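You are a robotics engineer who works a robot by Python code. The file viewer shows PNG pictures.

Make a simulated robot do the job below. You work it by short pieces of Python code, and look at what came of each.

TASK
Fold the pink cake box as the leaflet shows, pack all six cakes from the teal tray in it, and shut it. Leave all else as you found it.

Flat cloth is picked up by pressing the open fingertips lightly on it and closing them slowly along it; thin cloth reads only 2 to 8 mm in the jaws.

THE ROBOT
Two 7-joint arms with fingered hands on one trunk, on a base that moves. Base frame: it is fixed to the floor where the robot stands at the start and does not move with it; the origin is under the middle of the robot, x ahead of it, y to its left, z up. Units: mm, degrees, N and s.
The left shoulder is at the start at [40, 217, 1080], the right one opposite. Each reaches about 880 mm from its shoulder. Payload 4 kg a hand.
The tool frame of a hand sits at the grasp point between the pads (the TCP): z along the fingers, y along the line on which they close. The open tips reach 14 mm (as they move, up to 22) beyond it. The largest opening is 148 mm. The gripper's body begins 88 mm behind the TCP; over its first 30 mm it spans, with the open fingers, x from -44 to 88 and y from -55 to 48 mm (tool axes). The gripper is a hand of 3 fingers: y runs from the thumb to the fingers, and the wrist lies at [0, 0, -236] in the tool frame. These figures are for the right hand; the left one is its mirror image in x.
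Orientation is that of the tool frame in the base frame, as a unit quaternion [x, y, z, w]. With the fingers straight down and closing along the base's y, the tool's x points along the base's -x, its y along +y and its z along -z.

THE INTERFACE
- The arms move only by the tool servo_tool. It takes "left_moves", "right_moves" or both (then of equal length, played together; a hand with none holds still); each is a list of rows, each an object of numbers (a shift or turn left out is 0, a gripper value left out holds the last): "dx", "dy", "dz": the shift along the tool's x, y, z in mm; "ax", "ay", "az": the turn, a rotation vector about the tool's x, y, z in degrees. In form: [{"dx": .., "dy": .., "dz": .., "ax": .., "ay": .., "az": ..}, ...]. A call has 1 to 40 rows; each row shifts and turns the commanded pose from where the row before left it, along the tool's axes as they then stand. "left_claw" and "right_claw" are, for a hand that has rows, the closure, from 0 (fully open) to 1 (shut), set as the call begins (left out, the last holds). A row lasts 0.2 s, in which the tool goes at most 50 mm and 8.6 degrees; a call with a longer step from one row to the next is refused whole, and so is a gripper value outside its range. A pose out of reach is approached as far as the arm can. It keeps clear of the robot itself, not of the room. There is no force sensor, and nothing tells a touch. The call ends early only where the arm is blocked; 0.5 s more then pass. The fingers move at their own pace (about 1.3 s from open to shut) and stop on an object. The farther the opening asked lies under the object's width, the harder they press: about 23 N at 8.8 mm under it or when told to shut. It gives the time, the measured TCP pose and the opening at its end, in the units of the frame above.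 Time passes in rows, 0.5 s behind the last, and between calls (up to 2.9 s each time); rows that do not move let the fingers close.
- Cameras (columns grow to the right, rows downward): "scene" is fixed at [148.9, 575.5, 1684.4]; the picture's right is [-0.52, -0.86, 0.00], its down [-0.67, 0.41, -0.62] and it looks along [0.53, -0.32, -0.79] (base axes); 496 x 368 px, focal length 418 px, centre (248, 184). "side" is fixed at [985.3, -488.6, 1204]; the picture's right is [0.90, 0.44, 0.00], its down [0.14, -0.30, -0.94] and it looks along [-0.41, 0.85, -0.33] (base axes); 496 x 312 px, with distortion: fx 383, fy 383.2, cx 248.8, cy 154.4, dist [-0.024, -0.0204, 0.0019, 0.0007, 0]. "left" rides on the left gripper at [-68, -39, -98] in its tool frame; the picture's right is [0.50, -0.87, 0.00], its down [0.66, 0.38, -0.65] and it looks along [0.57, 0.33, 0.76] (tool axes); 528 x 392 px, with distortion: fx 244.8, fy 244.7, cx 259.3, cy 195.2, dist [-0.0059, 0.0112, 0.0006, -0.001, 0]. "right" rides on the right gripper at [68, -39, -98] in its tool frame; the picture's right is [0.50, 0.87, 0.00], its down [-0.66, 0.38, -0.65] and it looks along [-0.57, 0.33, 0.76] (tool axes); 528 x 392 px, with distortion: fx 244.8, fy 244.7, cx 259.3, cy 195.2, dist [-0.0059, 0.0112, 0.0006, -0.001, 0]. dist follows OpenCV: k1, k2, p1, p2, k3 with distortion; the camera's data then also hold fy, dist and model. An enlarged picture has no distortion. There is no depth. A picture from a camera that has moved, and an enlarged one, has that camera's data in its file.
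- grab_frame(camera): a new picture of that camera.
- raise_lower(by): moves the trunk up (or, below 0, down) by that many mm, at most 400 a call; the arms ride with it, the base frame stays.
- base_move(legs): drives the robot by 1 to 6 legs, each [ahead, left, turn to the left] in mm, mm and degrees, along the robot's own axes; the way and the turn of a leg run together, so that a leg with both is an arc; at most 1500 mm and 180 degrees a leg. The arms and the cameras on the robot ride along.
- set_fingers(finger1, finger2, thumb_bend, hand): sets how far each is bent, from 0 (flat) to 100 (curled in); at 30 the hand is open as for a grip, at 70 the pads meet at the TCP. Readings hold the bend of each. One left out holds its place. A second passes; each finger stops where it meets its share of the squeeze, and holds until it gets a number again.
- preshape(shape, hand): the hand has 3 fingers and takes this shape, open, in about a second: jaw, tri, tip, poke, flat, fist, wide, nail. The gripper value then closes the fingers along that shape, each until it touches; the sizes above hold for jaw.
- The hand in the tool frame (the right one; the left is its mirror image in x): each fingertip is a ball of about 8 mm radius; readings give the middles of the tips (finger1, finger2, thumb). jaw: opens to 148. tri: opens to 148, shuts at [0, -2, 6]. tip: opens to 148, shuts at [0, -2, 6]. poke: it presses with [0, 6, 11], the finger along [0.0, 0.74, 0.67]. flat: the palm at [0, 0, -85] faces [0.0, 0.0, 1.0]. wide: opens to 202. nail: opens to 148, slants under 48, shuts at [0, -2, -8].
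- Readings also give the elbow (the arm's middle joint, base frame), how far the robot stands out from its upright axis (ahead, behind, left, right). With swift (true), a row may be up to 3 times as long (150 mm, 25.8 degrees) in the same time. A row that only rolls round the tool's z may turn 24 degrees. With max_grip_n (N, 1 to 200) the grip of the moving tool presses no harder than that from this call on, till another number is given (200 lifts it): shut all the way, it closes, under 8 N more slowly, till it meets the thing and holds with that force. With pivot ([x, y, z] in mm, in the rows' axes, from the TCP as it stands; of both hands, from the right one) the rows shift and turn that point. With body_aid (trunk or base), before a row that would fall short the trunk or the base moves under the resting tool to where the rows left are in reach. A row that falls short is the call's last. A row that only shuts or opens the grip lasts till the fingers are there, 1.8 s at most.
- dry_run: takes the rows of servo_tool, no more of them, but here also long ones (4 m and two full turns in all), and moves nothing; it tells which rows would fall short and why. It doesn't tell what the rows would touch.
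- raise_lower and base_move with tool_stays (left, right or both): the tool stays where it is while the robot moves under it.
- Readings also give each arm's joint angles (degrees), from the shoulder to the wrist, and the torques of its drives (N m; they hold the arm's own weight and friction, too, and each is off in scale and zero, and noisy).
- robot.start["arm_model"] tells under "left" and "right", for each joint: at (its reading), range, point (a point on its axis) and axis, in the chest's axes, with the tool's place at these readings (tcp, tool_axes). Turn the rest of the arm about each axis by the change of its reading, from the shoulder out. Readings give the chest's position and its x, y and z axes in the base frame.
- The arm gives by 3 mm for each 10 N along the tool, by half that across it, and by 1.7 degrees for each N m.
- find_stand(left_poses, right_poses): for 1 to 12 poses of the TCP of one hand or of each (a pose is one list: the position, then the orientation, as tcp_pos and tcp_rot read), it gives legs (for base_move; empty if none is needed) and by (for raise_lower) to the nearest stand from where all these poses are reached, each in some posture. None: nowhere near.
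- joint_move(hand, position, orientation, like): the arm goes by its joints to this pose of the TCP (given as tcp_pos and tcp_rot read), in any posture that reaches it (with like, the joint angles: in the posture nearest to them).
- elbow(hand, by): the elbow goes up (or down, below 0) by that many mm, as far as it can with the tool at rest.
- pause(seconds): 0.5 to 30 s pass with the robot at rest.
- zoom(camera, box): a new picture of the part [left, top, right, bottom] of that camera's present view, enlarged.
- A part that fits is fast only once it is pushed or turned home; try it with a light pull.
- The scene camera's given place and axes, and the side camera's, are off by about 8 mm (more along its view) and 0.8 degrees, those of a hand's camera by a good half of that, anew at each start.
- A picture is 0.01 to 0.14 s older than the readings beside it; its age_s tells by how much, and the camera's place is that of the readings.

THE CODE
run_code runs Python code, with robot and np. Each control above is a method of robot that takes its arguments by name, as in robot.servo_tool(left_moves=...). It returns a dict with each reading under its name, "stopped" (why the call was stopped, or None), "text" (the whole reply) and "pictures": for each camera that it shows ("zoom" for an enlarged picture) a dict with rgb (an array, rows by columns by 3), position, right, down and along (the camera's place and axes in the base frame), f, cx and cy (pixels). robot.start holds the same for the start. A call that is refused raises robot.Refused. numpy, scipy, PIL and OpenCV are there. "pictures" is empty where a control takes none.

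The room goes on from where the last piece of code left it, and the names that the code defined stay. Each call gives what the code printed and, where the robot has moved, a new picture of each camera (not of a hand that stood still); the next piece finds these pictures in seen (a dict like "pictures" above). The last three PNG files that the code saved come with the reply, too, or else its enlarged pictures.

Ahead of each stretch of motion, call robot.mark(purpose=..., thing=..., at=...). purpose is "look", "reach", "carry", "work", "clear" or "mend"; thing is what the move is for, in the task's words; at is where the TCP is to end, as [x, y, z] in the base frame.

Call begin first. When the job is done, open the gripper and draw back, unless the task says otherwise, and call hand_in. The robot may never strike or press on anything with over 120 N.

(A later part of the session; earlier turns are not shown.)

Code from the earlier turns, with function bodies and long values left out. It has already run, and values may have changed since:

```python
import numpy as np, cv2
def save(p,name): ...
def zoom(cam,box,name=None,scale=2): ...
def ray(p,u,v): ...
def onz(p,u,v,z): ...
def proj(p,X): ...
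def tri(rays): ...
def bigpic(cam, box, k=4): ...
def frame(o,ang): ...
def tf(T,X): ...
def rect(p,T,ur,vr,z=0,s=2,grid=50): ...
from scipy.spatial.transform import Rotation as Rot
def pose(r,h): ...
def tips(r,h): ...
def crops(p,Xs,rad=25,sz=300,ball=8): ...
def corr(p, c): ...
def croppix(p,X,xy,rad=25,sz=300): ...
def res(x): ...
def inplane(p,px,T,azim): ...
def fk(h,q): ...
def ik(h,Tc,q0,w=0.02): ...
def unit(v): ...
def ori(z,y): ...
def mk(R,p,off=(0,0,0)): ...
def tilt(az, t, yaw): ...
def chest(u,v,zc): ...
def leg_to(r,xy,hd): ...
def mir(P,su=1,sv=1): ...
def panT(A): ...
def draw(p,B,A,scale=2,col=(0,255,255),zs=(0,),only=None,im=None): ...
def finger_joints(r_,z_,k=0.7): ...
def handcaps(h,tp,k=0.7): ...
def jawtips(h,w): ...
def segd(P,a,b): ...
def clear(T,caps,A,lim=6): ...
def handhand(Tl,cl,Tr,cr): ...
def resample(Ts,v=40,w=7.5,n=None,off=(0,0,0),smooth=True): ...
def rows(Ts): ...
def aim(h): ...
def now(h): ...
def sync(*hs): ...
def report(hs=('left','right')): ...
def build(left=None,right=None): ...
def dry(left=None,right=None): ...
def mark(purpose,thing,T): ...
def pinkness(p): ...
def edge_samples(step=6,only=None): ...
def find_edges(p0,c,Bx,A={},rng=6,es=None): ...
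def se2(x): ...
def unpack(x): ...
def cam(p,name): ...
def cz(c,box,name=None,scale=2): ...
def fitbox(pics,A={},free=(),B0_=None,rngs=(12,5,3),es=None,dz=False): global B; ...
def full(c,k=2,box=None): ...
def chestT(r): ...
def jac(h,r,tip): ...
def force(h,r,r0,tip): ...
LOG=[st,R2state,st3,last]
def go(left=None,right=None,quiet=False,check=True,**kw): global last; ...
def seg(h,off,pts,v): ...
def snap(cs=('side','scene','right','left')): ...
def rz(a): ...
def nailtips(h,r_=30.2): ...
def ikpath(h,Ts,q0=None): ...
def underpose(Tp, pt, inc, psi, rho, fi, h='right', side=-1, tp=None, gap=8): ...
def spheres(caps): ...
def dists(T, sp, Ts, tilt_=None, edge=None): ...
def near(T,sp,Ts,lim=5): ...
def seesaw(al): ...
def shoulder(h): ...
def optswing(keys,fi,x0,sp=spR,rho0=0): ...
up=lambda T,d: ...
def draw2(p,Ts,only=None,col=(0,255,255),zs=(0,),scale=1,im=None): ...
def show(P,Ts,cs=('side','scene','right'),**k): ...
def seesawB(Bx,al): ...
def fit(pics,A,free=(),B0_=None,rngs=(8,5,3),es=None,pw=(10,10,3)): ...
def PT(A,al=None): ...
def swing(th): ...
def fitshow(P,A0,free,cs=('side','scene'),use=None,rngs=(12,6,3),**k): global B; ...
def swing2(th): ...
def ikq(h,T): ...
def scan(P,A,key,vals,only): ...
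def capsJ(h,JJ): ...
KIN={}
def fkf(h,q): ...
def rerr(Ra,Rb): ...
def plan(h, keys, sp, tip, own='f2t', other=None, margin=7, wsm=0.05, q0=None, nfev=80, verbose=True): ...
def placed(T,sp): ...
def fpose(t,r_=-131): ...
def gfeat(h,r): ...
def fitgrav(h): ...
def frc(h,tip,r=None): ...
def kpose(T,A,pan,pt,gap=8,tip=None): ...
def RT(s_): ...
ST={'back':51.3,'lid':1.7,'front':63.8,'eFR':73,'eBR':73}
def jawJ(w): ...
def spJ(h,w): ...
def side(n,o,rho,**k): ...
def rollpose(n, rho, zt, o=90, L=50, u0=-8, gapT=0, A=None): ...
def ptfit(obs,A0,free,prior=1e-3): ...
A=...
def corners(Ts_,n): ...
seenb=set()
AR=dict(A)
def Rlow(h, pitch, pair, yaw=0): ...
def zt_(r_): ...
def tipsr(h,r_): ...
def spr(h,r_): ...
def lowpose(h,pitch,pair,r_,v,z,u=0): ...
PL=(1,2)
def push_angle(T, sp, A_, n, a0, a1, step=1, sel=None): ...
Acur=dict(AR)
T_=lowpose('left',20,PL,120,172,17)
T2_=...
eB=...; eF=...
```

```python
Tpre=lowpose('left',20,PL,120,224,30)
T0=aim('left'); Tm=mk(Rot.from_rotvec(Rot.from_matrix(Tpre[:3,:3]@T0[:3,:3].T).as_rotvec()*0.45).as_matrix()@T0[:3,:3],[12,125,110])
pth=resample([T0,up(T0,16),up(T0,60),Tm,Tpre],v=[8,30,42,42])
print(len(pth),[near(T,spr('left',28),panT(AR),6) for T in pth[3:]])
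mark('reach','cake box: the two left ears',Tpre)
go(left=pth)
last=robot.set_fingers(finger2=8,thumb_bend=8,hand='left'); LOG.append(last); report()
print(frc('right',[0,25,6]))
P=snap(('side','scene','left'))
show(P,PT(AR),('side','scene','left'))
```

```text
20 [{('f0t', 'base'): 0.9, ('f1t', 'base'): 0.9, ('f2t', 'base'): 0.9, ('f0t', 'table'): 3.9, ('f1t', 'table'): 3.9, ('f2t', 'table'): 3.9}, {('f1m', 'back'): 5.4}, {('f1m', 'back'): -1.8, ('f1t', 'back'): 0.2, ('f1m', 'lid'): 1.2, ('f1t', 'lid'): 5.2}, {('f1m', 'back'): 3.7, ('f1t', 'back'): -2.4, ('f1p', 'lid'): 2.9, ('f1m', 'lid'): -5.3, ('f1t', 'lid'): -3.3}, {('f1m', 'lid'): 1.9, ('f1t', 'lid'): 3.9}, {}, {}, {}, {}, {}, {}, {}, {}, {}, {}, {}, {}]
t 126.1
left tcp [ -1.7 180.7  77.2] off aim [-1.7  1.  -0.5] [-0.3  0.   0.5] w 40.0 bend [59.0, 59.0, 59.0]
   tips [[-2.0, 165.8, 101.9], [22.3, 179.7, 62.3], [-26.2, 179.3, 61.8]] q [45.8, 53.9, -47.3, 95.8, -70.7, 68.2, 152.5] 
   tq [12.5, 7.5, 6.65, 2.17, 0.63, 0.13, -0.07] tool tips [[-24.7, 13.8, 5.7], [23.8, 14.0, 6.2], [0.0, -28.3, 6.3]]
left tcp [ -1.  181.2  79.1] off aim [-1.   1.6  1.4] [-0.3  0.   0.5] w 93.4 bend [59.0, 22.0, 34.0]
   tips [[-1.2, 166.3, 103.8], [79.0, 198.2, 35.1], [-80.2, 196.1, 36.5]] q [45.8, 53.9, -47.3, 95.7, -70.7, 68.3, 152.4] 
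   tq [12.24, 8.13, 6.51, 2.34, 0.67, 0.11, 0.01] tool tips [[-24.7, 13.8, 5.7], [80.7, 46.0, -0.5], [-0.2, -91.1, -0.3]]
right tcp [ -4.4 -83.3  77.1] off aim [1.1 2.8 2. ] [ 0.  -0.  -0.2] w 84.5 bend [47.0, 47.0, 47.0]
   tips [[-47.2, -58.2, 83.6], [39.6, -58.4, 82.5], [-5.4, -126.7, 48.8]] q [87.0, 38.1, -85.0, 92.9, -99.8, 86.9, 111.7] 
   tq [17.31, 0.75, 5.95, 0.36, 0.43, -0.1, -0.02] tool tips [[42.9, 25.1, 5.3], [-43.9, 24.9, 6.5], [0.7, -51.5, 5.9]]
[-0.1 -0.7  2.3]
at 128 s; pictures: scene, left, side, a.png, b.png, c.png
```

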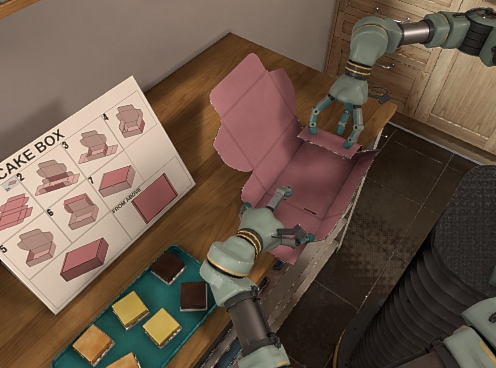

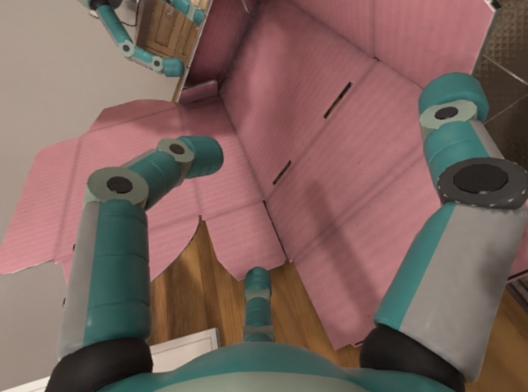

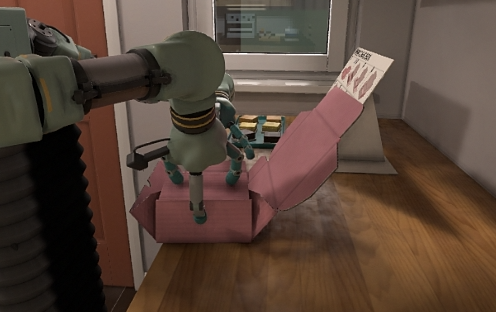

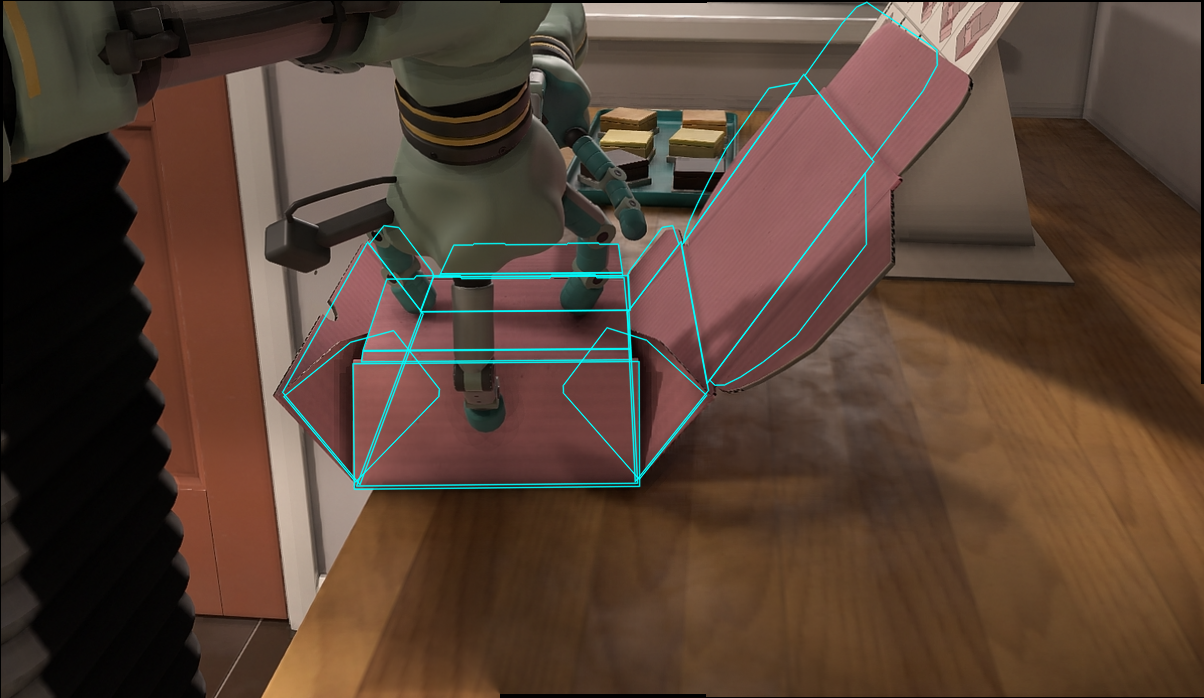

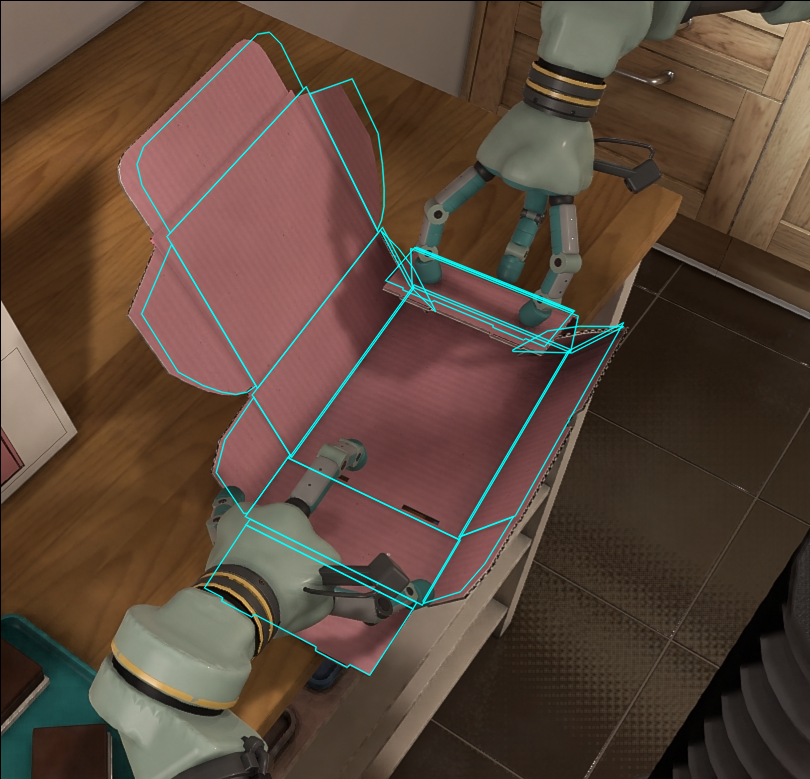

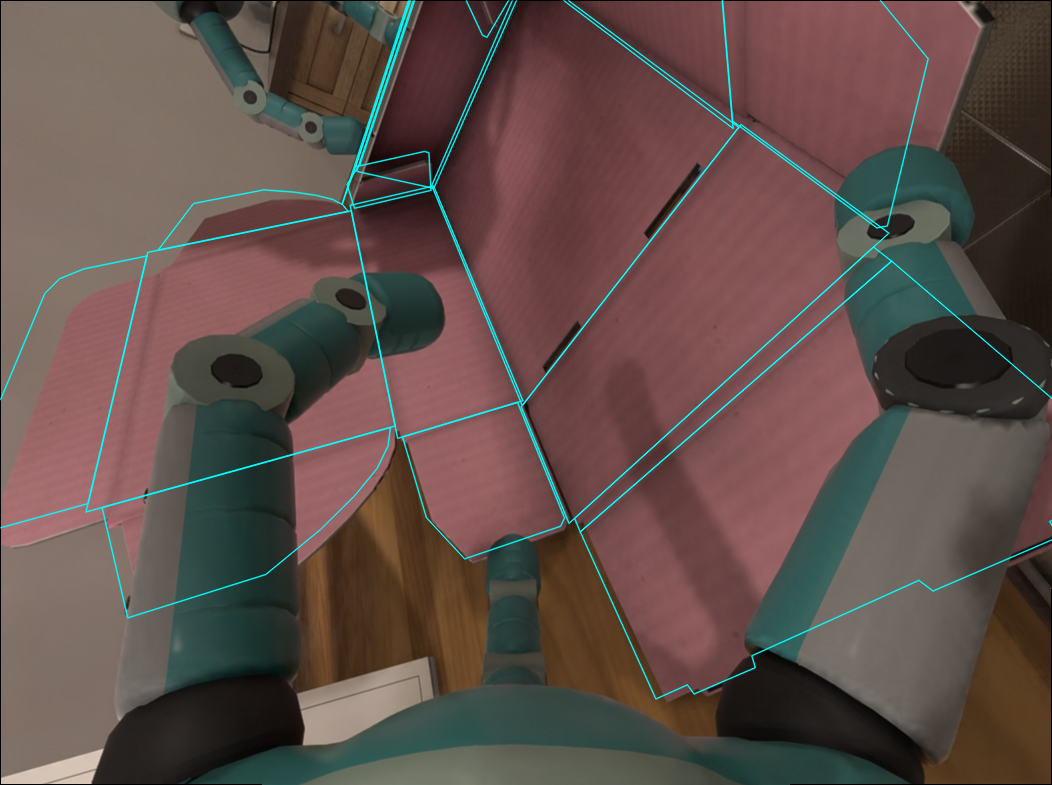

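```python
r=robot.grab_frame(camera='left'); print([k for k in r]); print(r['text'][:900])
for T in pth: print(T[:3,3].round(0),T[:3,2].round(2))
print(last['text'][:700])
```

```text
['stopped', 'text', 'taken', 'pictures']
taken
[24. 43.  3.] [ 0. -0. -1.]
[25. 45.  5.] [ 0. -0. -1.]
[30. 49.  9.] [ 0. -0. -1.]
[36. 55. 15.] [ 0. -0. -1.]
[45. 64. 23.] [ 0. -0. -1.]
[66. 84. 42.] [ 0. -0. -1.]
[ 83. 101.  60.] [ 0. -0. -1.]
[ 80. 108.  72.] [-0.04 -0.07 -1.  ]
[ 69. 112.  83.] [-0.08 -0.16 -0.98]
[ 52. 115.  94.] [-0.12 -0.25 -0.96]
[ 34. 118. 102.] [-0.15 -0.34 -0.93]
[ 20. 121. 108.] [-0.17 -0.43 -0.89]
[ 12. 125. 110.] [-0.18 -0.51 -0.84]
[  9. 131. 110.] [-0.18 -0.6  -0.78]
[  6. 137. 108.] [-0.17 -0.67 -0.72]
[  4. 144. 106.] [-0.16 -0.74 -0.65]
[  2. 152. 102.] [-0.13 -0.81 -0.58]
[  1. 161.  96.] [-0.09 -0.86 -0.5 ]
[  0. 170.  88.] [-0.05 -0.91 -0.42]
[  0. 180.  78.] [ 0.   -0.94 -0.34]
t: 127.5
left_tcp_pos: [548.5, 231.8, 943.3]
left_tcp_rot: [0.59, 0.566, -0.161, 0.553]
left_width: 93.4
left_shape: fingers
left_bend: [59.0, 22.0, 34.0]
left_fingertips: [[-24.7, 13.8, 5.7], [80.7, 46.0, -0.5], [-0.2, -91.1, -0.3]]
left_joint angles: [45.8, 53.9, -47.3, 95.7, -70.7, 68.3, 152.4]
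left_joint torques: [12.24, 8.13, 6.51, 2.34, 0.67, 0.11, 0.01]
left_elbow: [164.7, 444.0, 1008.1]
right_tcp_pos: [665.8, -5.3, 941.3]
right_tcp_rot: [-0.225, 0.947, 0.224, -0.053]
right_width: 84.5
right_shape: jaw
right_bend: [47.0, 47.0, 47.0]
right_fingertips: [[42.9, 25.1, 5.3], [-43.9, 24.9, 6.5], [0.7, -51.5, 5.9]]
right_joint angles: [87.0, 38.1, -85.0, 92.9, -99.8, 86.9, 111.7]
right_joint
at 128 s; pictures: none, as the robot has not moved
```

```python
last=robot.pause(seconds=0.5); LOG.append(last); report(['left'])
P=snap(('side','scene','left'))
A=fitshow(P,dict(AR,lid=-3,back=53,front=54),['front','back','lid','eFL','eBL'],cs=('side','scene','left'),use=('side','scene'))
print(A)
```

```text
left tcp [ -0.9 181.3  79. ] off aim [-0.9  1.7  1.3] [-0.3  0.   0.5] w 103.9 bend [59.0, 12.0, 31.0]
   tips [[-1.2, 166.4, 103.7], [88.4, 204.7, 33.1], [-89.4, 203.2, 33.3]] q [45.8, 53.9, -47.3, 95.7, -70.7, 68.3, 152.4] 
   tq [12.53, 8.24, 6.91, 2.24, 0.66, 0.05, 0.04] tool tips [[-24.7, 13.8, 5.7], [88.8, 52.2, -5.8], [-0.2, -101.8, -5.9]]
box on table [-97.3   4.5] 5.83 [(67, 0.67), (153, 0.35)] {'back': 50.9, 'lid': 1.3, 'front': 52.7, 'eFR': 136.2, 'eBR': 130.9, 'oR': 107.8, 'sR': 37.1, 'iR': 21.1, 'eFL': 0.0, 'eBL': -0.6}
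{'back': 50.9, 'lid': 1.3, 'front': 52.7, 'eFR': 136.2, 'eBR': 130.9, 'oR': 107.8, 'sR': 37.1, 'iR': 21.1, 'eFL': 0.0, 'eBL': -0.6}
at 128 s; pictures: scene, left, side, a.png, b.png, c.png
```

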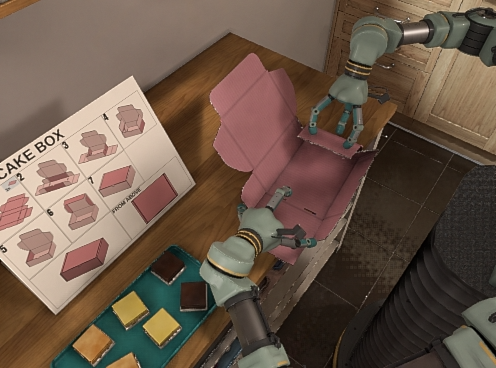

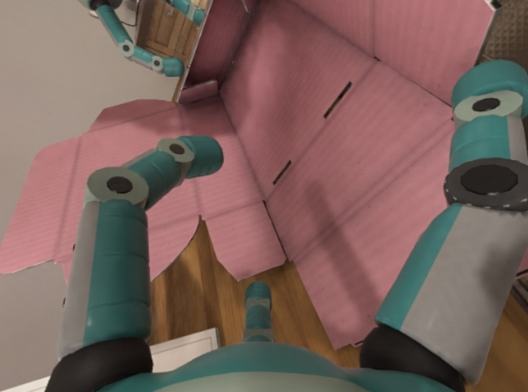

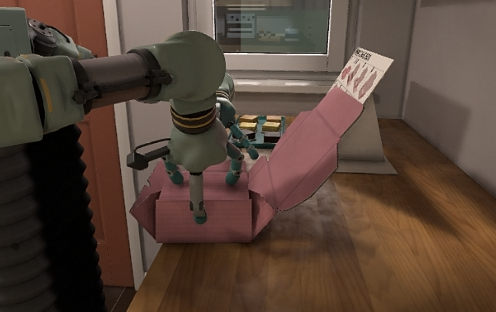

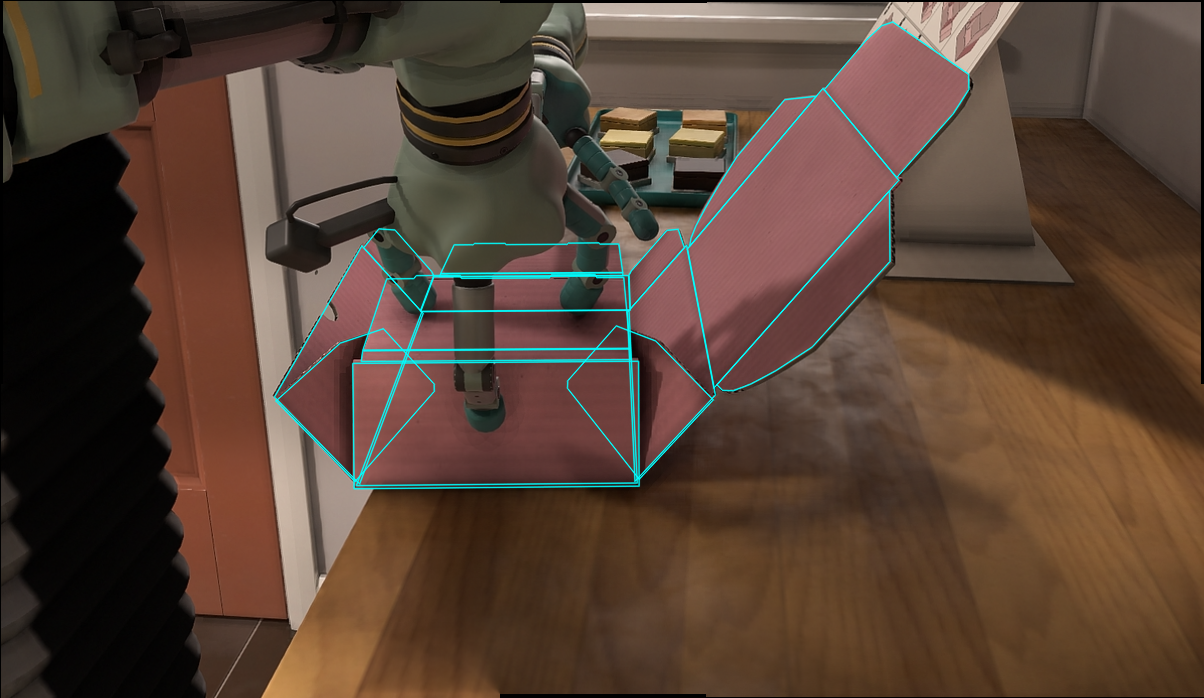

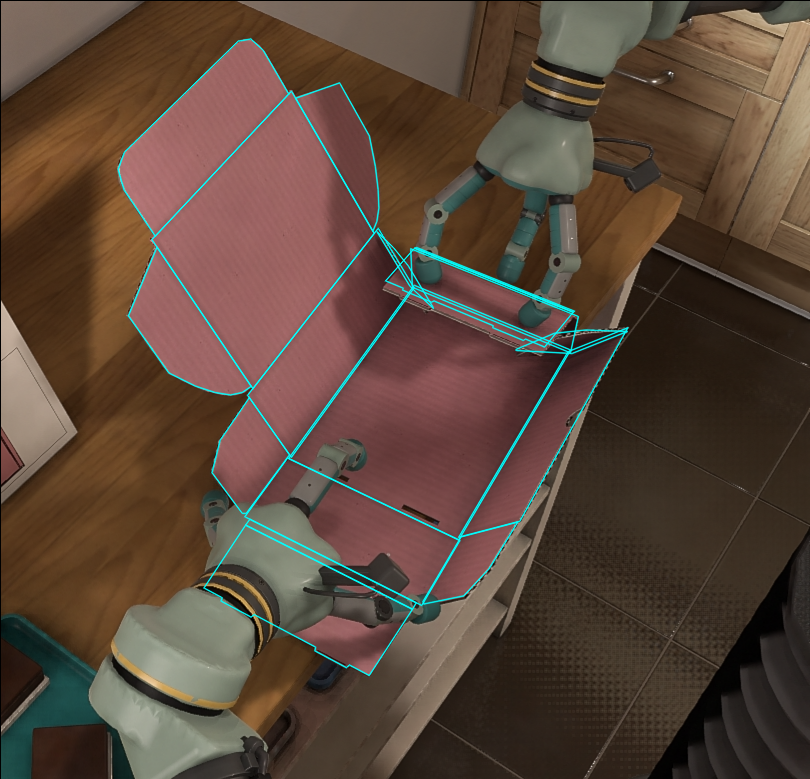

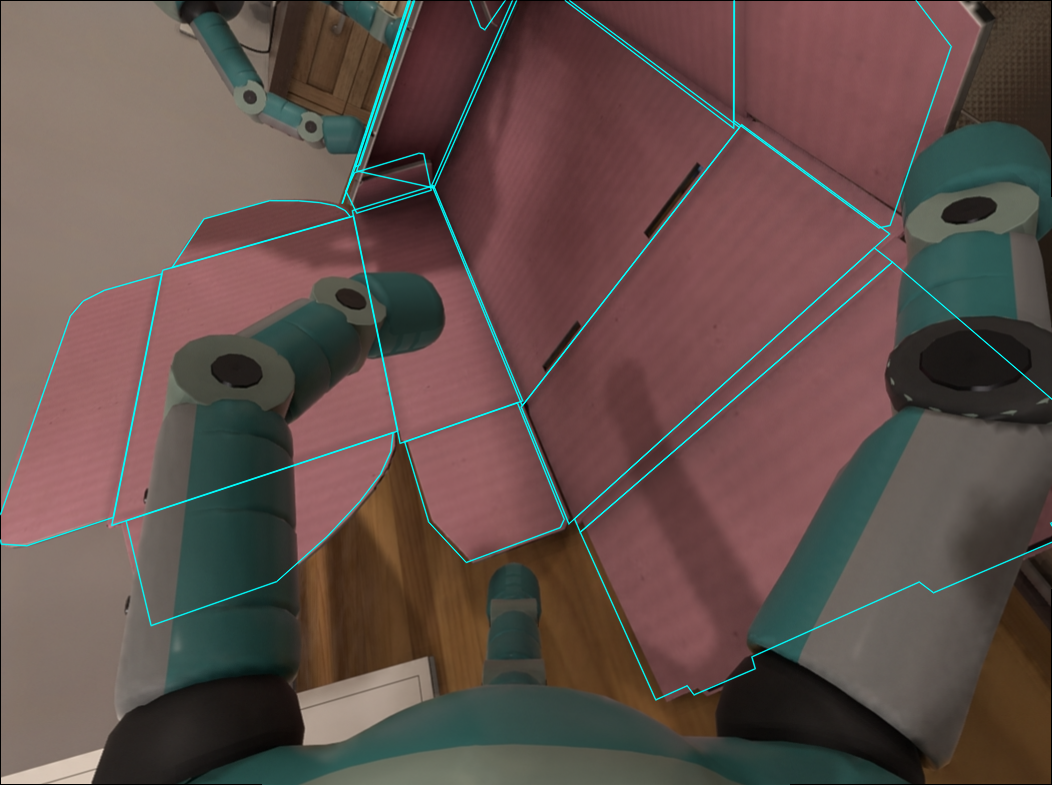

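```python
ST.update(front=52.7,back=50.9,lid=1.3); AR=dict(A)
mark('reach','cake box: the two left ears',lowpose('left',20,PL,116,184,9))
last=robot.set_fingers(finger2=0,thumb_bend=0,hand='left'); LOG.append(last)
last=robot.set_fingers(thumb_bend=57,hand='right'); LOG.append(last); report()
tl=np.array(last['left_fingertips']); sp=spheres(handcaps('left',tl,0.55))
for v in (195,190,185,180):
    T=mk(Rlow('left',20,PL),[0,v,9],tl[1:].mean(0)); print(v,near(T,sp,panT(AR),6))
```

```text
left tcp [ -1.2 181.1  79. ] off aim [-1.   1.8  1.3] [-0.3  0.   0.5] w 114.6 bend [59.0, 3.0, 0.0]
   tips [[-1.4, 166.2, 103.7], [94.9, 212.9, 31.8], [-98.2, 212.4, 30.9]] q [45.8, 53.9, -47.3, 95.7, -70.7, 68.3, 152.4] 
   tq [12.58, 7.76, 6.92, 2.27, 0.62, 0.11, 0.02] tool tips [[-24.7, 13.8, 5.7], [95.6, 56.1, -13.1], [0.4, -111.9, -14.2]]
right tcp [ -4.2 -83.4  77.3] off aim [1.2 3.  2.2] [ 0.1  0.2 -0.2] w 57.8 bend [47.0, 47.0, 56.0]
   tips [[-47.0, -57.9, 82.9], [39.1, -58.6, 83.1], [-4.3, -110.5, 55.8]] q [87.0, 38.0, -85.0, 92.7, -99.7, 87.0, 111.5] 
   tq [17.9, 0.41, 5.6, 0.24, 0.41, 0.11, -0.15] tool tips [[43.0, 25.1, 6.5], [-43.1, 25.0, 5.9], [0.0, -33.9, 7.1]]
195 {('f2t', 'eFL'): 5.1, ('f1t', 'eBL'): 3.0, ('f1t', 'table'): 4.5}
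190 {('f2t', 'eFL'): 0.8, ('f1t', 'eBL'): -1.2, ('f1t', 'table'): 4.5}
185 {('f2m', 'eFL'): 2.5, ('f2t', 'eFL'): -3.4, ('f1m', 'eBL'): 2.8, ('f1t', 'eBL'): -5.1, ('f1t', 'table'): 4.5}
180 {('f2m', 'eFL'): -1.4, ('f2t', 'eFL'): -6.8, ('f1m', 'eBL'): -0.5, ('f1t', 'eBL'): -8.7, ('f1t', 'table'): 4.5}
at 130 s; pictures: scene, right, left, side
```

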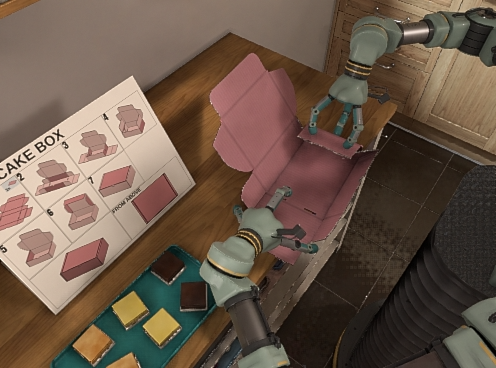

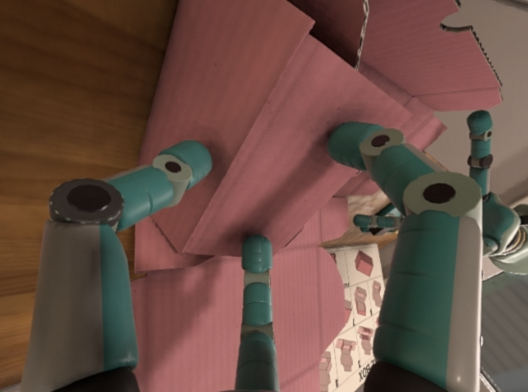

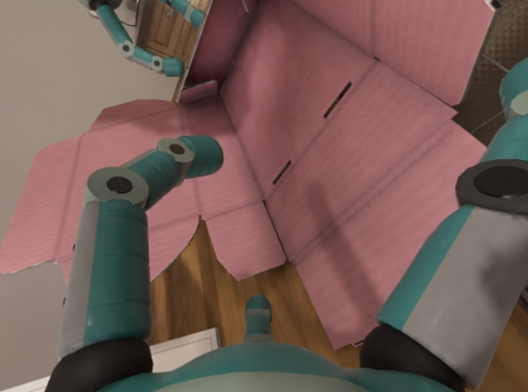

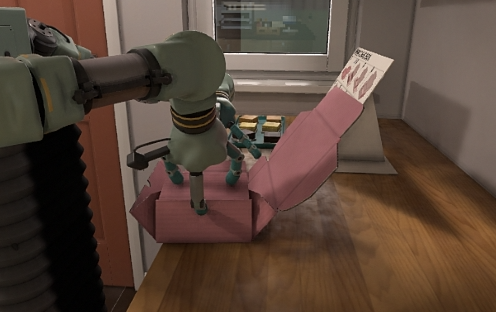

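```python
sync('left')
Tq=mk(Rlow('left',20,PL),[0.5,186,7],tl[1:].mean(0)); Tq1=up(Tq,[0,14,2])
print([near(T,sp,panT(AR),3) for T in (Tq1,Tq)])
go(left=resample([aim('left'),Tq1,Tq],v=[14,8]))
P=snap(('side','scene','left'))
A=fitshow(P,AR,['front','back','eFL','eBL'],cs=('side','scene','left'),use=('side','scene'))
```

```text
[{}, {('f2m', 'eFL'): 3.0, ('f2t', 'eFL'): -2.2, ('f1m', 'eBL'): 2.6, ('f1t', 'eBL'): -3.6, ('f1t', 'table'): 2.5}]
t 131.3
left tcp [ -0.  153.8  53.2] off aim [-0.7 -0.4 -1.3] [ 0.2  0.2 -0.3] w 115.1 bend [59.0, 0.0, 0.0]
   tips [[-0.4, 138.7, 77.8], [98.2, 186.1, 4.9], [-97.6, 188.1, 6.5]] q [45.6, 50.2, -49.6, 94.2, -72.7, 66.3, 152.7] 
   tq [13.29, 6.55, 6.44, 2.17, 0.5, 0.08, 0.08] tool tips [[-24.7, 13.8, 5.7], [97.9, 56.9, -14.1], [-0.5, -112.4, -15.5]]
box on table [-97.4   4.5] 5.85 [(63, 0.71), (153, 0.34)] {'back': 50.9, 'lid': 1.3, 'front': 52.7, 'eFR': 136.2, 'eBR': 130.9, 'oR': 107.8, 'sR': 37.1, 'iR': 21.1, 'eFL': 0.0, 'eBL': -1.2}
at 131 s; pictures: scene, left, side, a.png, b.png, c.png
```

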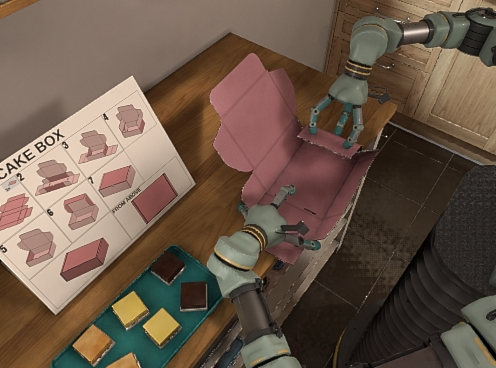

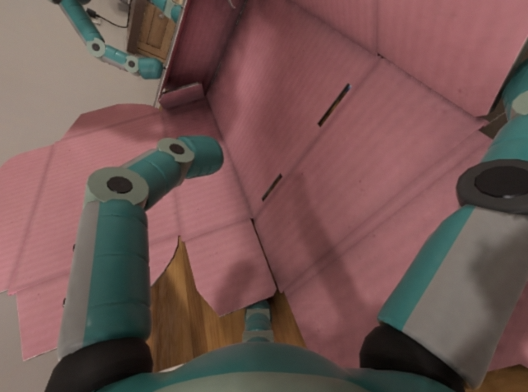

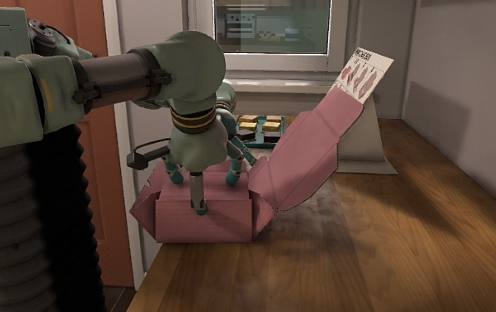

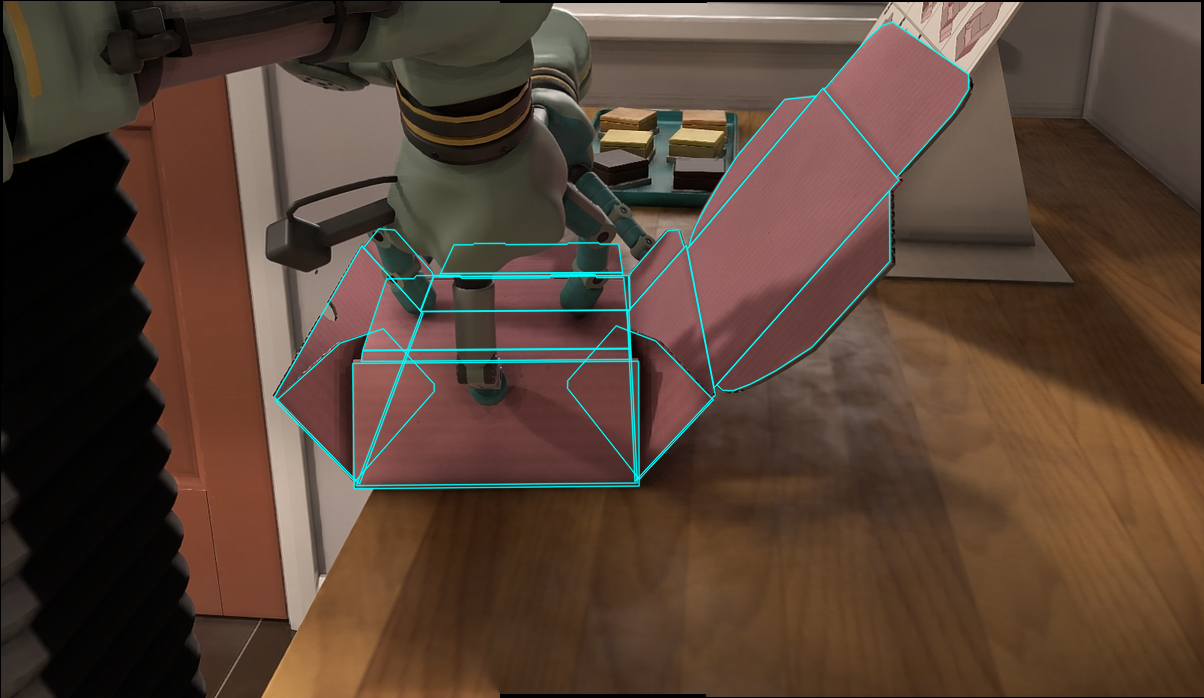

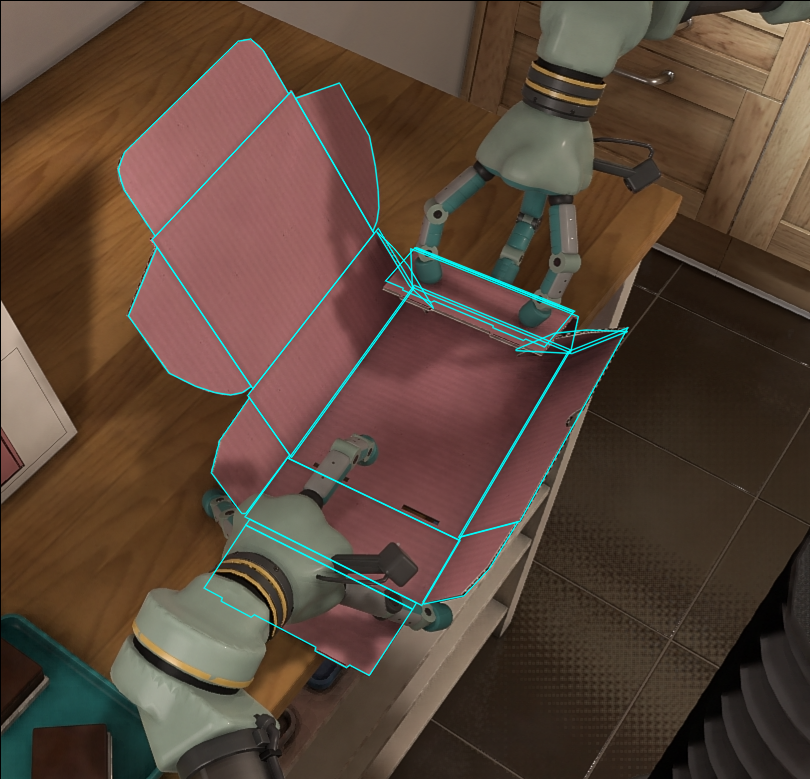

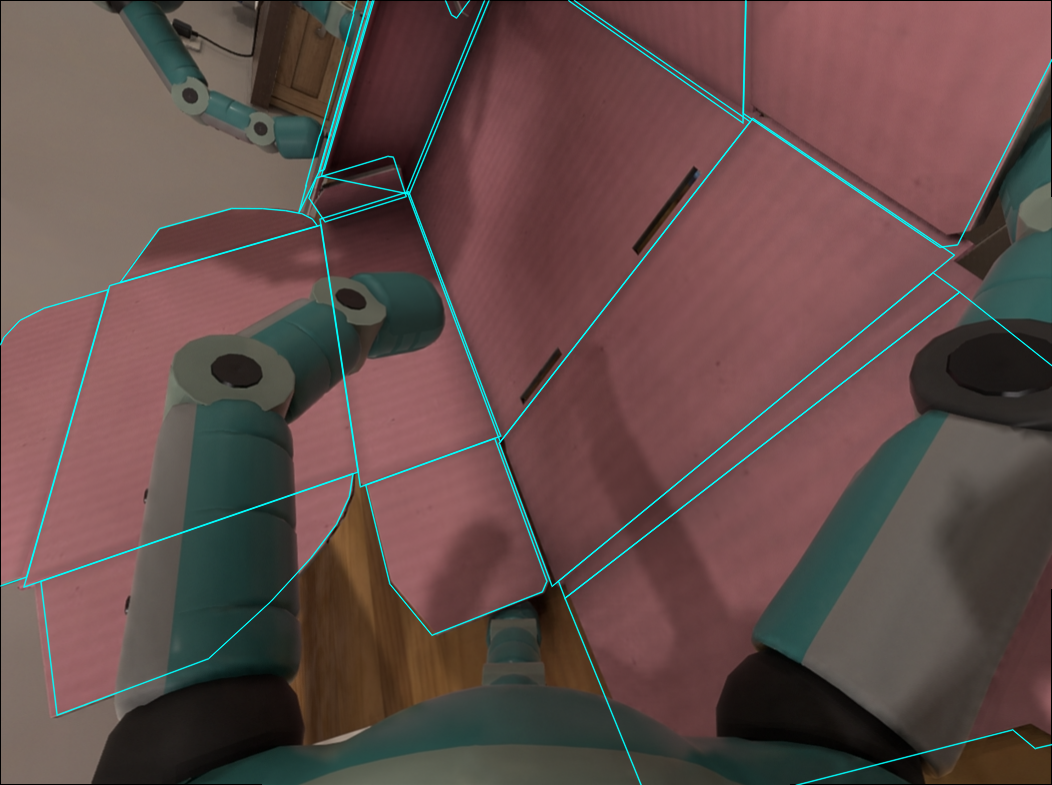

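```python
def tipsr(h,r_):
    sx=1 if h=='right' else -1; z=np.interp(r_,[-20,82,92,102,111,113],[6,6,-0.4,-5.9,-13.5,-15]); return np.array([[sx*r_*.866,r_/2,z],[-sx*r_*.866,r_/2,z],[0,-r_,z]])
def spr(h,r_): return spheres(handcaps(h,tipsr(h,r_),0.55))
def earinfo(p,phi): 
    c,s=np.cos(np.radians(phi)),np.sin(np.radians(phi)); u=abs(p[0])-76; z=p[2]+1.5
    return 'h %.0f L %.0f'%(u*c+z*s,np.hypot(-u*s+z*c,p[1]-114))
T0=aim('left'); Acur=dict(AR); eF=eB=0
Tc=up(T0,[0,-14,18]); Ta=lowpose('left',20,PL,54,76,43)
for k in np.linspace(0.15,1,7):
    r_=113-59*k; T_=up(T0,np.array([0,-14,18])*max(0,k-0.2)/0.8)
    eF=push_angle(T_,spr('left',r_),Acur,'eFL',eF,175); eB=push_angle(T_,spr('left',r_),Acur,'eBL',eB,175); Acur.update(eFL=eF,eBL=eB); p=tf(T_,tipsr('left',r_))[1]
    print(round(r_),p.round(0),earinfo(p,52),eF,eB,near(T_,spr('left',r_),panT(Acur),2))
for T_ in resample([Tc,Ta],v=12)[1:]:
    eF=push_angle(T_,spr('left',r_),Acur,'eFL',eF,175); eB=push_angle(T_,spr('left',r_),Acur,'eBL',eB,175); Acur.update(eFL=eF,eBL=eB); p=tf(T_,tipsr('left',r_))[1]
    print(round(r_),p.round(0),earinfo(p,52),eF,eB,near(T_,spr('left',r_),panT(Acur),2))
```

```text
104 [ 91. 179.   8.] h 17 L 65 15 15 {('f2m', 'eFL'): 0.0, ('f1m', 'eBL'): 0.4}
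96 [ 84. 171.  12.] h 16 L 57 22 21 {('f2m', 'eFL'): 1.0, ('f1m', 'eBL'): 0.3}
87 [ 76. 163.  18.] h 16 L 50 30 30 {('f2m', 'eFL'): 0.5, ('f1m', 'eBL'): 0.9}
79 [ 69. 155.  24.] h 16 L 46 40 39 {('f2t', 'eFL'): 0.4, ('f1t', 'eBL'): 0.1}
71 [ 62. 152.  31.] h 17 L 49 52 51 {('f2t', 'eFL'): 0.5, ('f1t', 'eBL'): 0.0}
62 [ 55. 148.  38.] h 18 L 53 62 62 {('f2t', 'eFL'): 0.5, ('f1t', 'eBL'): 0.8}
54 [ 48. 144.  45.] h 19 L 59 70 70 {('f2t', 'eFL'): 0.7, ('f1t', 'eBL'): 0.8}
54 [ 47. 132.  45.] h 19 L 54 81 81 {('f2t', 'eFL'): 0.7, ('f1t', 'eBL'): 0.7}
54 [ 47. 121.  44.] h 18 L 51 93 93 {('f2t', 'eFL'): 0.4, ('f1t', 'eBL'): 0.3}
54 [ 47. 110.  44.] h 18 L 51 106 106 {('f2t', 'eFL'): 0.6, ('f1t', 'eBL'): 0.6}
54 [47. 99. 44.] h 18 L 53 118 118 {('f2t', 'eFL'): 0.8, ('f1t', 'eBL'): 0.8}
54 [47. 87. 43.] h 17 L 57 128 128 {('f2t', 'eFL'): 0.6, ('f1t', 'eBL'): 0.8}
54 [47. 76. 43.] h 17 L 63 136 136 {('f2t', 'eFL'): 0.2, ('f1t', 'eBL'): 0.6}
at 131 s; pictures: none, as the robot has not moved
```

```python
pth=[T0]+resample([T0,Tc],n=6)+resample([Tc,Ta],v=12)[1:]
mark('work','cake box: fold both left ears in',Ta)
go(left=pth,left_claw=0.38)
P=snap(('side','scene','left'))
A=fitshow(P,dict(AR,eFL=134,eBL=134),['front','back','eFL','eBL'],cs=('side','scene','left'),use=('side','scene'))
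print(frc('right',[0,25,6]),frc('left',[0,0,6]))
```

```text
t 134.5
left tcp [-0.7 71.4 67.5] off aim [-0.7 -1.  -2.9] [ 0.3  0.4 -0.2] w 88.4 bend [46.0, 46.0, 46.0]
   tips [[-0.7, 47.5, 115.2], [44.0, 74.6, 40.4], [-47.1, 75.5, 40.8]] q [50.3, 42.5, -54.1, 98.4, -80.0, 57.9, 168.1] 
   tq [14.52, 3.46, 6.19, 3.28, 0.48, -0.23, 0.03] tool tips [[-46.0, 26.4, 5.9], [45.3, 25.7, 6.1], [0.0, -53.3, 5.7]]
box on table [-97.6   2.8] 5.82 [(59, 0.73), (133, 0.38)] {'back': 50.4, 'lid': 1.3, 'front': 52.4, 'eFR': 136.2, 'eBR': 130.9, 'oR': 107.8, 'sR': 37.1, 'iR': 21.1, 'eFL': 137.5, 'eBL': 129.3}
[ 0.3 -0.5  1.8] [-0.3  3.4 -0.3]
at 135 s; pictures: scene, left, side, a.png, b.png, c.png
```

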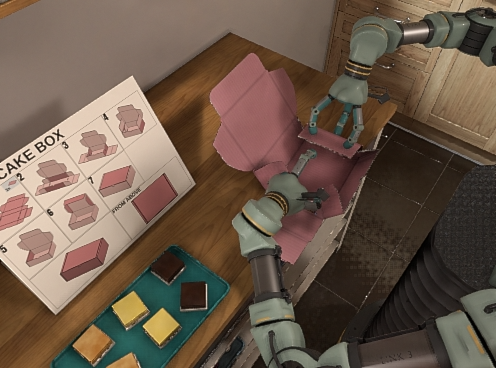

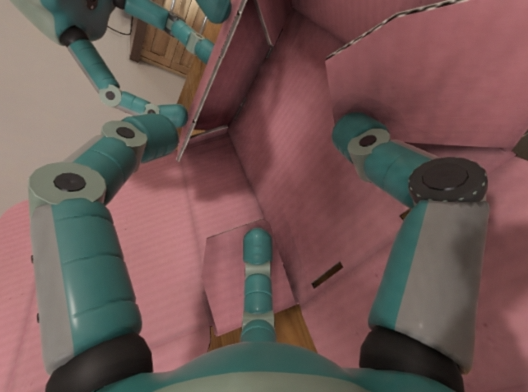

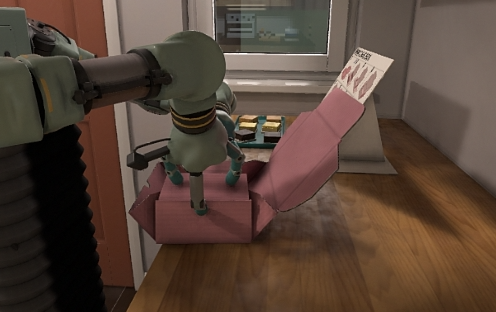

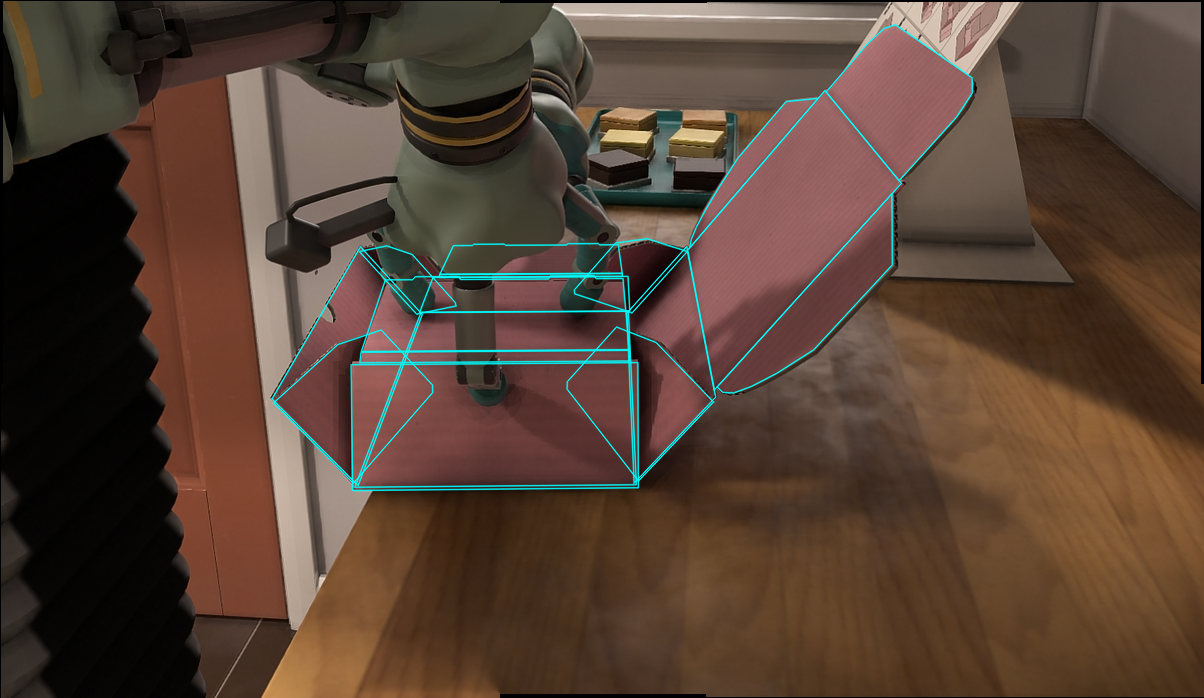

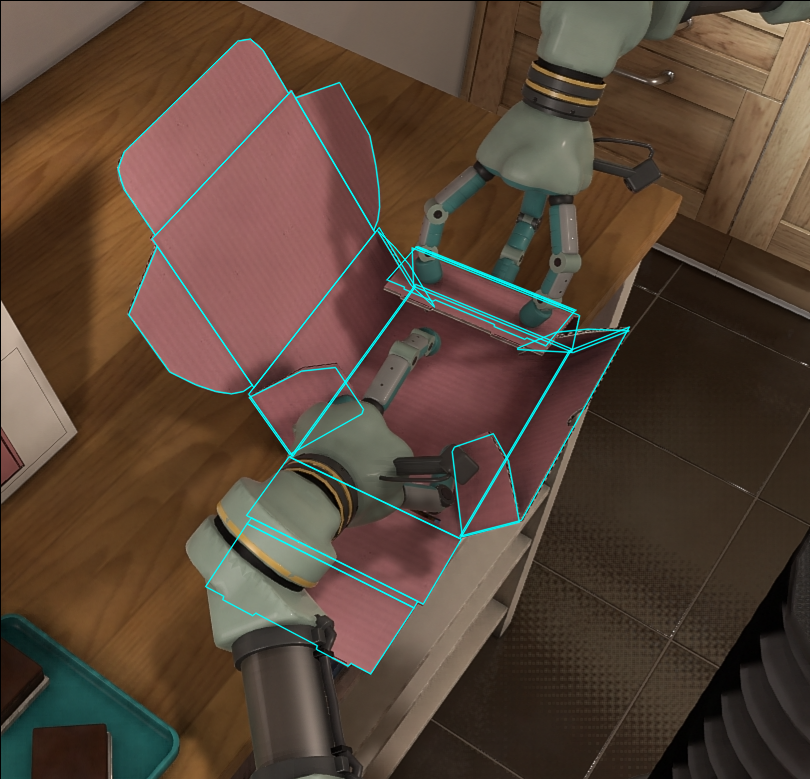

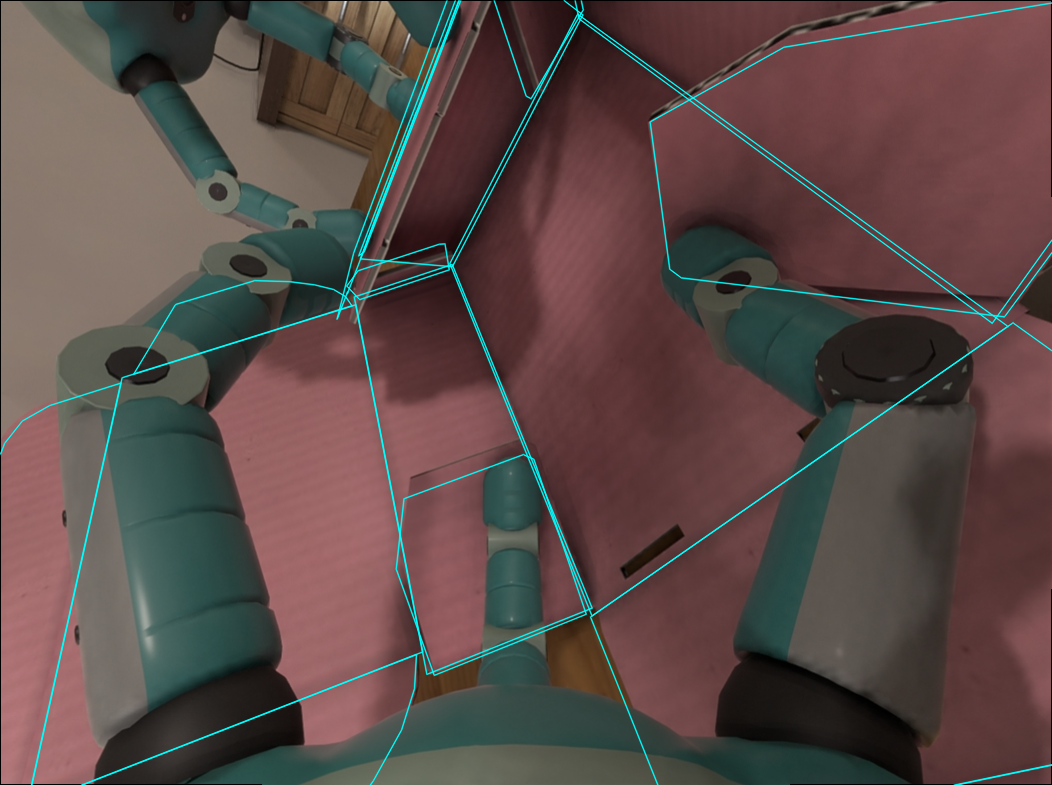

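```python
ST.update(front=52.4,back=50.4); AR=dict(A)
def J2(h,r_):
    t=tipsr(h,r_); J=finger_joints(r_,t[0,2],0.55); sx=1 if h=='right' else -1
    return np.array([np.r_[J[2,0]*np.array([sx*np.cos(a),np.sin(a)]),J[2,1]] for a in np.radians([30,150,-90])])
def zpose(pitch,r_,phi,v=112,th=86):
    Aq=dict(AR,front=phi,back=phi,eFL=th,eBL=th); Ts=panT(Aq); sp=spr('left',r_)
    for z in np.arange(110,50,-0.5):
        T=mk(Rlow('left',pitch,PL),[0,v,z],J2('left',r_)[1:].mean(0)); ns,D=dists(T,sp,{k:Ts[k] for k in ('eFL','eBL')})
        if D[:2].min()<0: break
    j=D[1].argmin(); X=tf(T,sp[0][j]); Q=tf(np.linalg.inv(Ts['eBL']),X)
    return T,(z,str(sp[2][j]),X.round(0),'L %.0f'%(Q[1]-114)),near(T,sp,Ts,4)
for r_,phi in [(112,51),(100,57),(82,66),(65,72),(50,78),(35,86),(27,90)]:
    T,i_,n_=zpose(12,r_,phi); print(r_,phi,T[:3,3].round(1),i_,n_)
```

```text
112 51 [  0.   73.6 125.9] (np.float64(84.5), 'f1m', array([ 84., 112.,  85.]), 'L 48') {('f2m', 'eFL'): -0.3, ('f2t', 'eFL'): 1.7, ('f1m', 'eBL'): -0.3, ('f1t', 'eBL'): 1.7}
100 57 [  0.   82.5 123.1] (np.float64(84.5), 'f1m', array([ 73., 116.,  87.]), 'L 51') {('f2m', 'eFL'): -0.2, ('f2t', 'eFL'): 1.9, ('f1m', 'eBL'): -0.2, ('f1t', 'eBL'): 1.9}
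82 66 [  0.   92.3 116.6] (np.float64(83.0), 'f1m', array([ 64., 112.,  83.]), 'L 45') {('f2m', 'eFL'): -0.2, ('f2t', 'eFL'): 1.8, ('f1m', 'eBL'): -0.2, ('f1t', 'eBL'): 1.8}
65 72 [  0.   91.6 111.1] (np.float64(80.0), 'f1m', array([ 60., 112.,  80.]), 'L 40') {('f2m', 'eFL'): -0.3, ('f2t', 'eFL'): 1.7, ('f1m', 'eBL'): -0.3, ('f1t', 'eBL'): 1.7}
50 78 [  0.   94.5 104.7] (np.float64(78.0), 'f1m', array([ 52., 118.,  79.]), 'L 40') {('f2m', 'eFL'): -0.4, ('f2t', 'eFL'): 1.8, ('f1m', 'eBL'): -0.4, ('f1t', 'eBL'): 1.8}
35 86 [ 0.  97.7 95.8] (np.float64(74.5), 'f1m', array([ 43., 117.,  75.]), 'L 39') {('f2m', 'eFL'): -0.2, ('f2t', 'eFL'): 2.4, ('f1m', 'eBL'): -0.2, ('f1t', 'eBL'): 2.4}
27 90 [ 0.  99.3 90. ] (np.float64(72.0), 'f1m', array([ 37., 117.,  72.]), 'L 39') {('f2m', 'eFL'): -0.4, ('f2t', 'eFL'): 2.5, ('f1m', 'eBL'): -0.4, ('f1t', 'eBL'): 2.5}
at 135 s; pictures: none, as the robot has not moved
```

```python
sync('left'); T0=aim('left')
Tz0=up(zpose(12,112,51)[0],[0,0,10])
pth=[T0]*3+resample([T0,up(T0,[0,0,25]),Tz0],v=[12,20])
print(ikpath('left',pth)[-1]); print(dry(left=pth) if 0 else '')
mark('work','cake box: crease the left ears, then take their top edges',Tz0)
go(left=pth,left_claw=0.03)
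last=robot.set_fingers(finger2=0,thumb_bend=0,hand='left'); LOG.append(last); report(['left'])
P=snap(('side','scene','left'))
A=fitshow(P,dict(AR,eFL=85,eBL=85),['front','back','eFL','eBL'],cs=('side','scene','left'),use=('side','scene'))
```

```text
[ 50.  42. -48.  99. -74.  58. 167.   0.]

t 137.6
left tcp [  0.1  75.1 135.2] off aim [ 0.1  1.4 -0.6] [-0.1 -0.3 -0.2] w 143.7 bend [31.0, 31.0, 31.0]
   tips [[-0.9, 52.5, 212.0], [68.6, 77.3, 95.2], [-68.5, 77.5, 94.7]] q [50.4, 43.0, -48.0, 100.6, -73.4, 57.3, 167.7] 
   tq [13.6, 4.29, 7.05, 2.41, 0.66, -0.1, -0.05] tool tips [[-69.3, 39.5, 6.2], [68.8, 39.1, 5.9], [-0.1, -79.5, 6.2]]
left tcp [  0.2  75.  135.3] off aim [ 0.2  1.4 -0.5] [-0.2 -0.4 -0.1] w 152.4 bend [31.0, 4.0, 0.0]
   tips [[-0.8, 52.6, 212.1], [96.8, 98.5, 84.6], [-96.4, 100.7, 83.2]] q [50.4, 43.0, -48.0, 100.6, -73.3, 57.4, 167.6] 
   tq [14.27, 4.83, 6.73, 2.56, 0.51, -0.18, 0.02] tool tips [[-69.3, 39.5, 6.2], [95.9, 55.7, -12.6], [-0.4, -111.8, -14.4]]
box on table [-97.7   2.7] 5.83 [(61, 0.72), (140, 0.39)] {'back': 50.2, 'lid': 1.3, 'front': 52.2, 'eFR': 136.2, 'eBR': 130.9, 'oR': 107.8, 'sR': 37.1, 'iR': 21.1, 'eFL': 83.2, 'eBL': 82.7}
at 139 s; pictures: scene, left, side, a.png, b.png, c.png
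```

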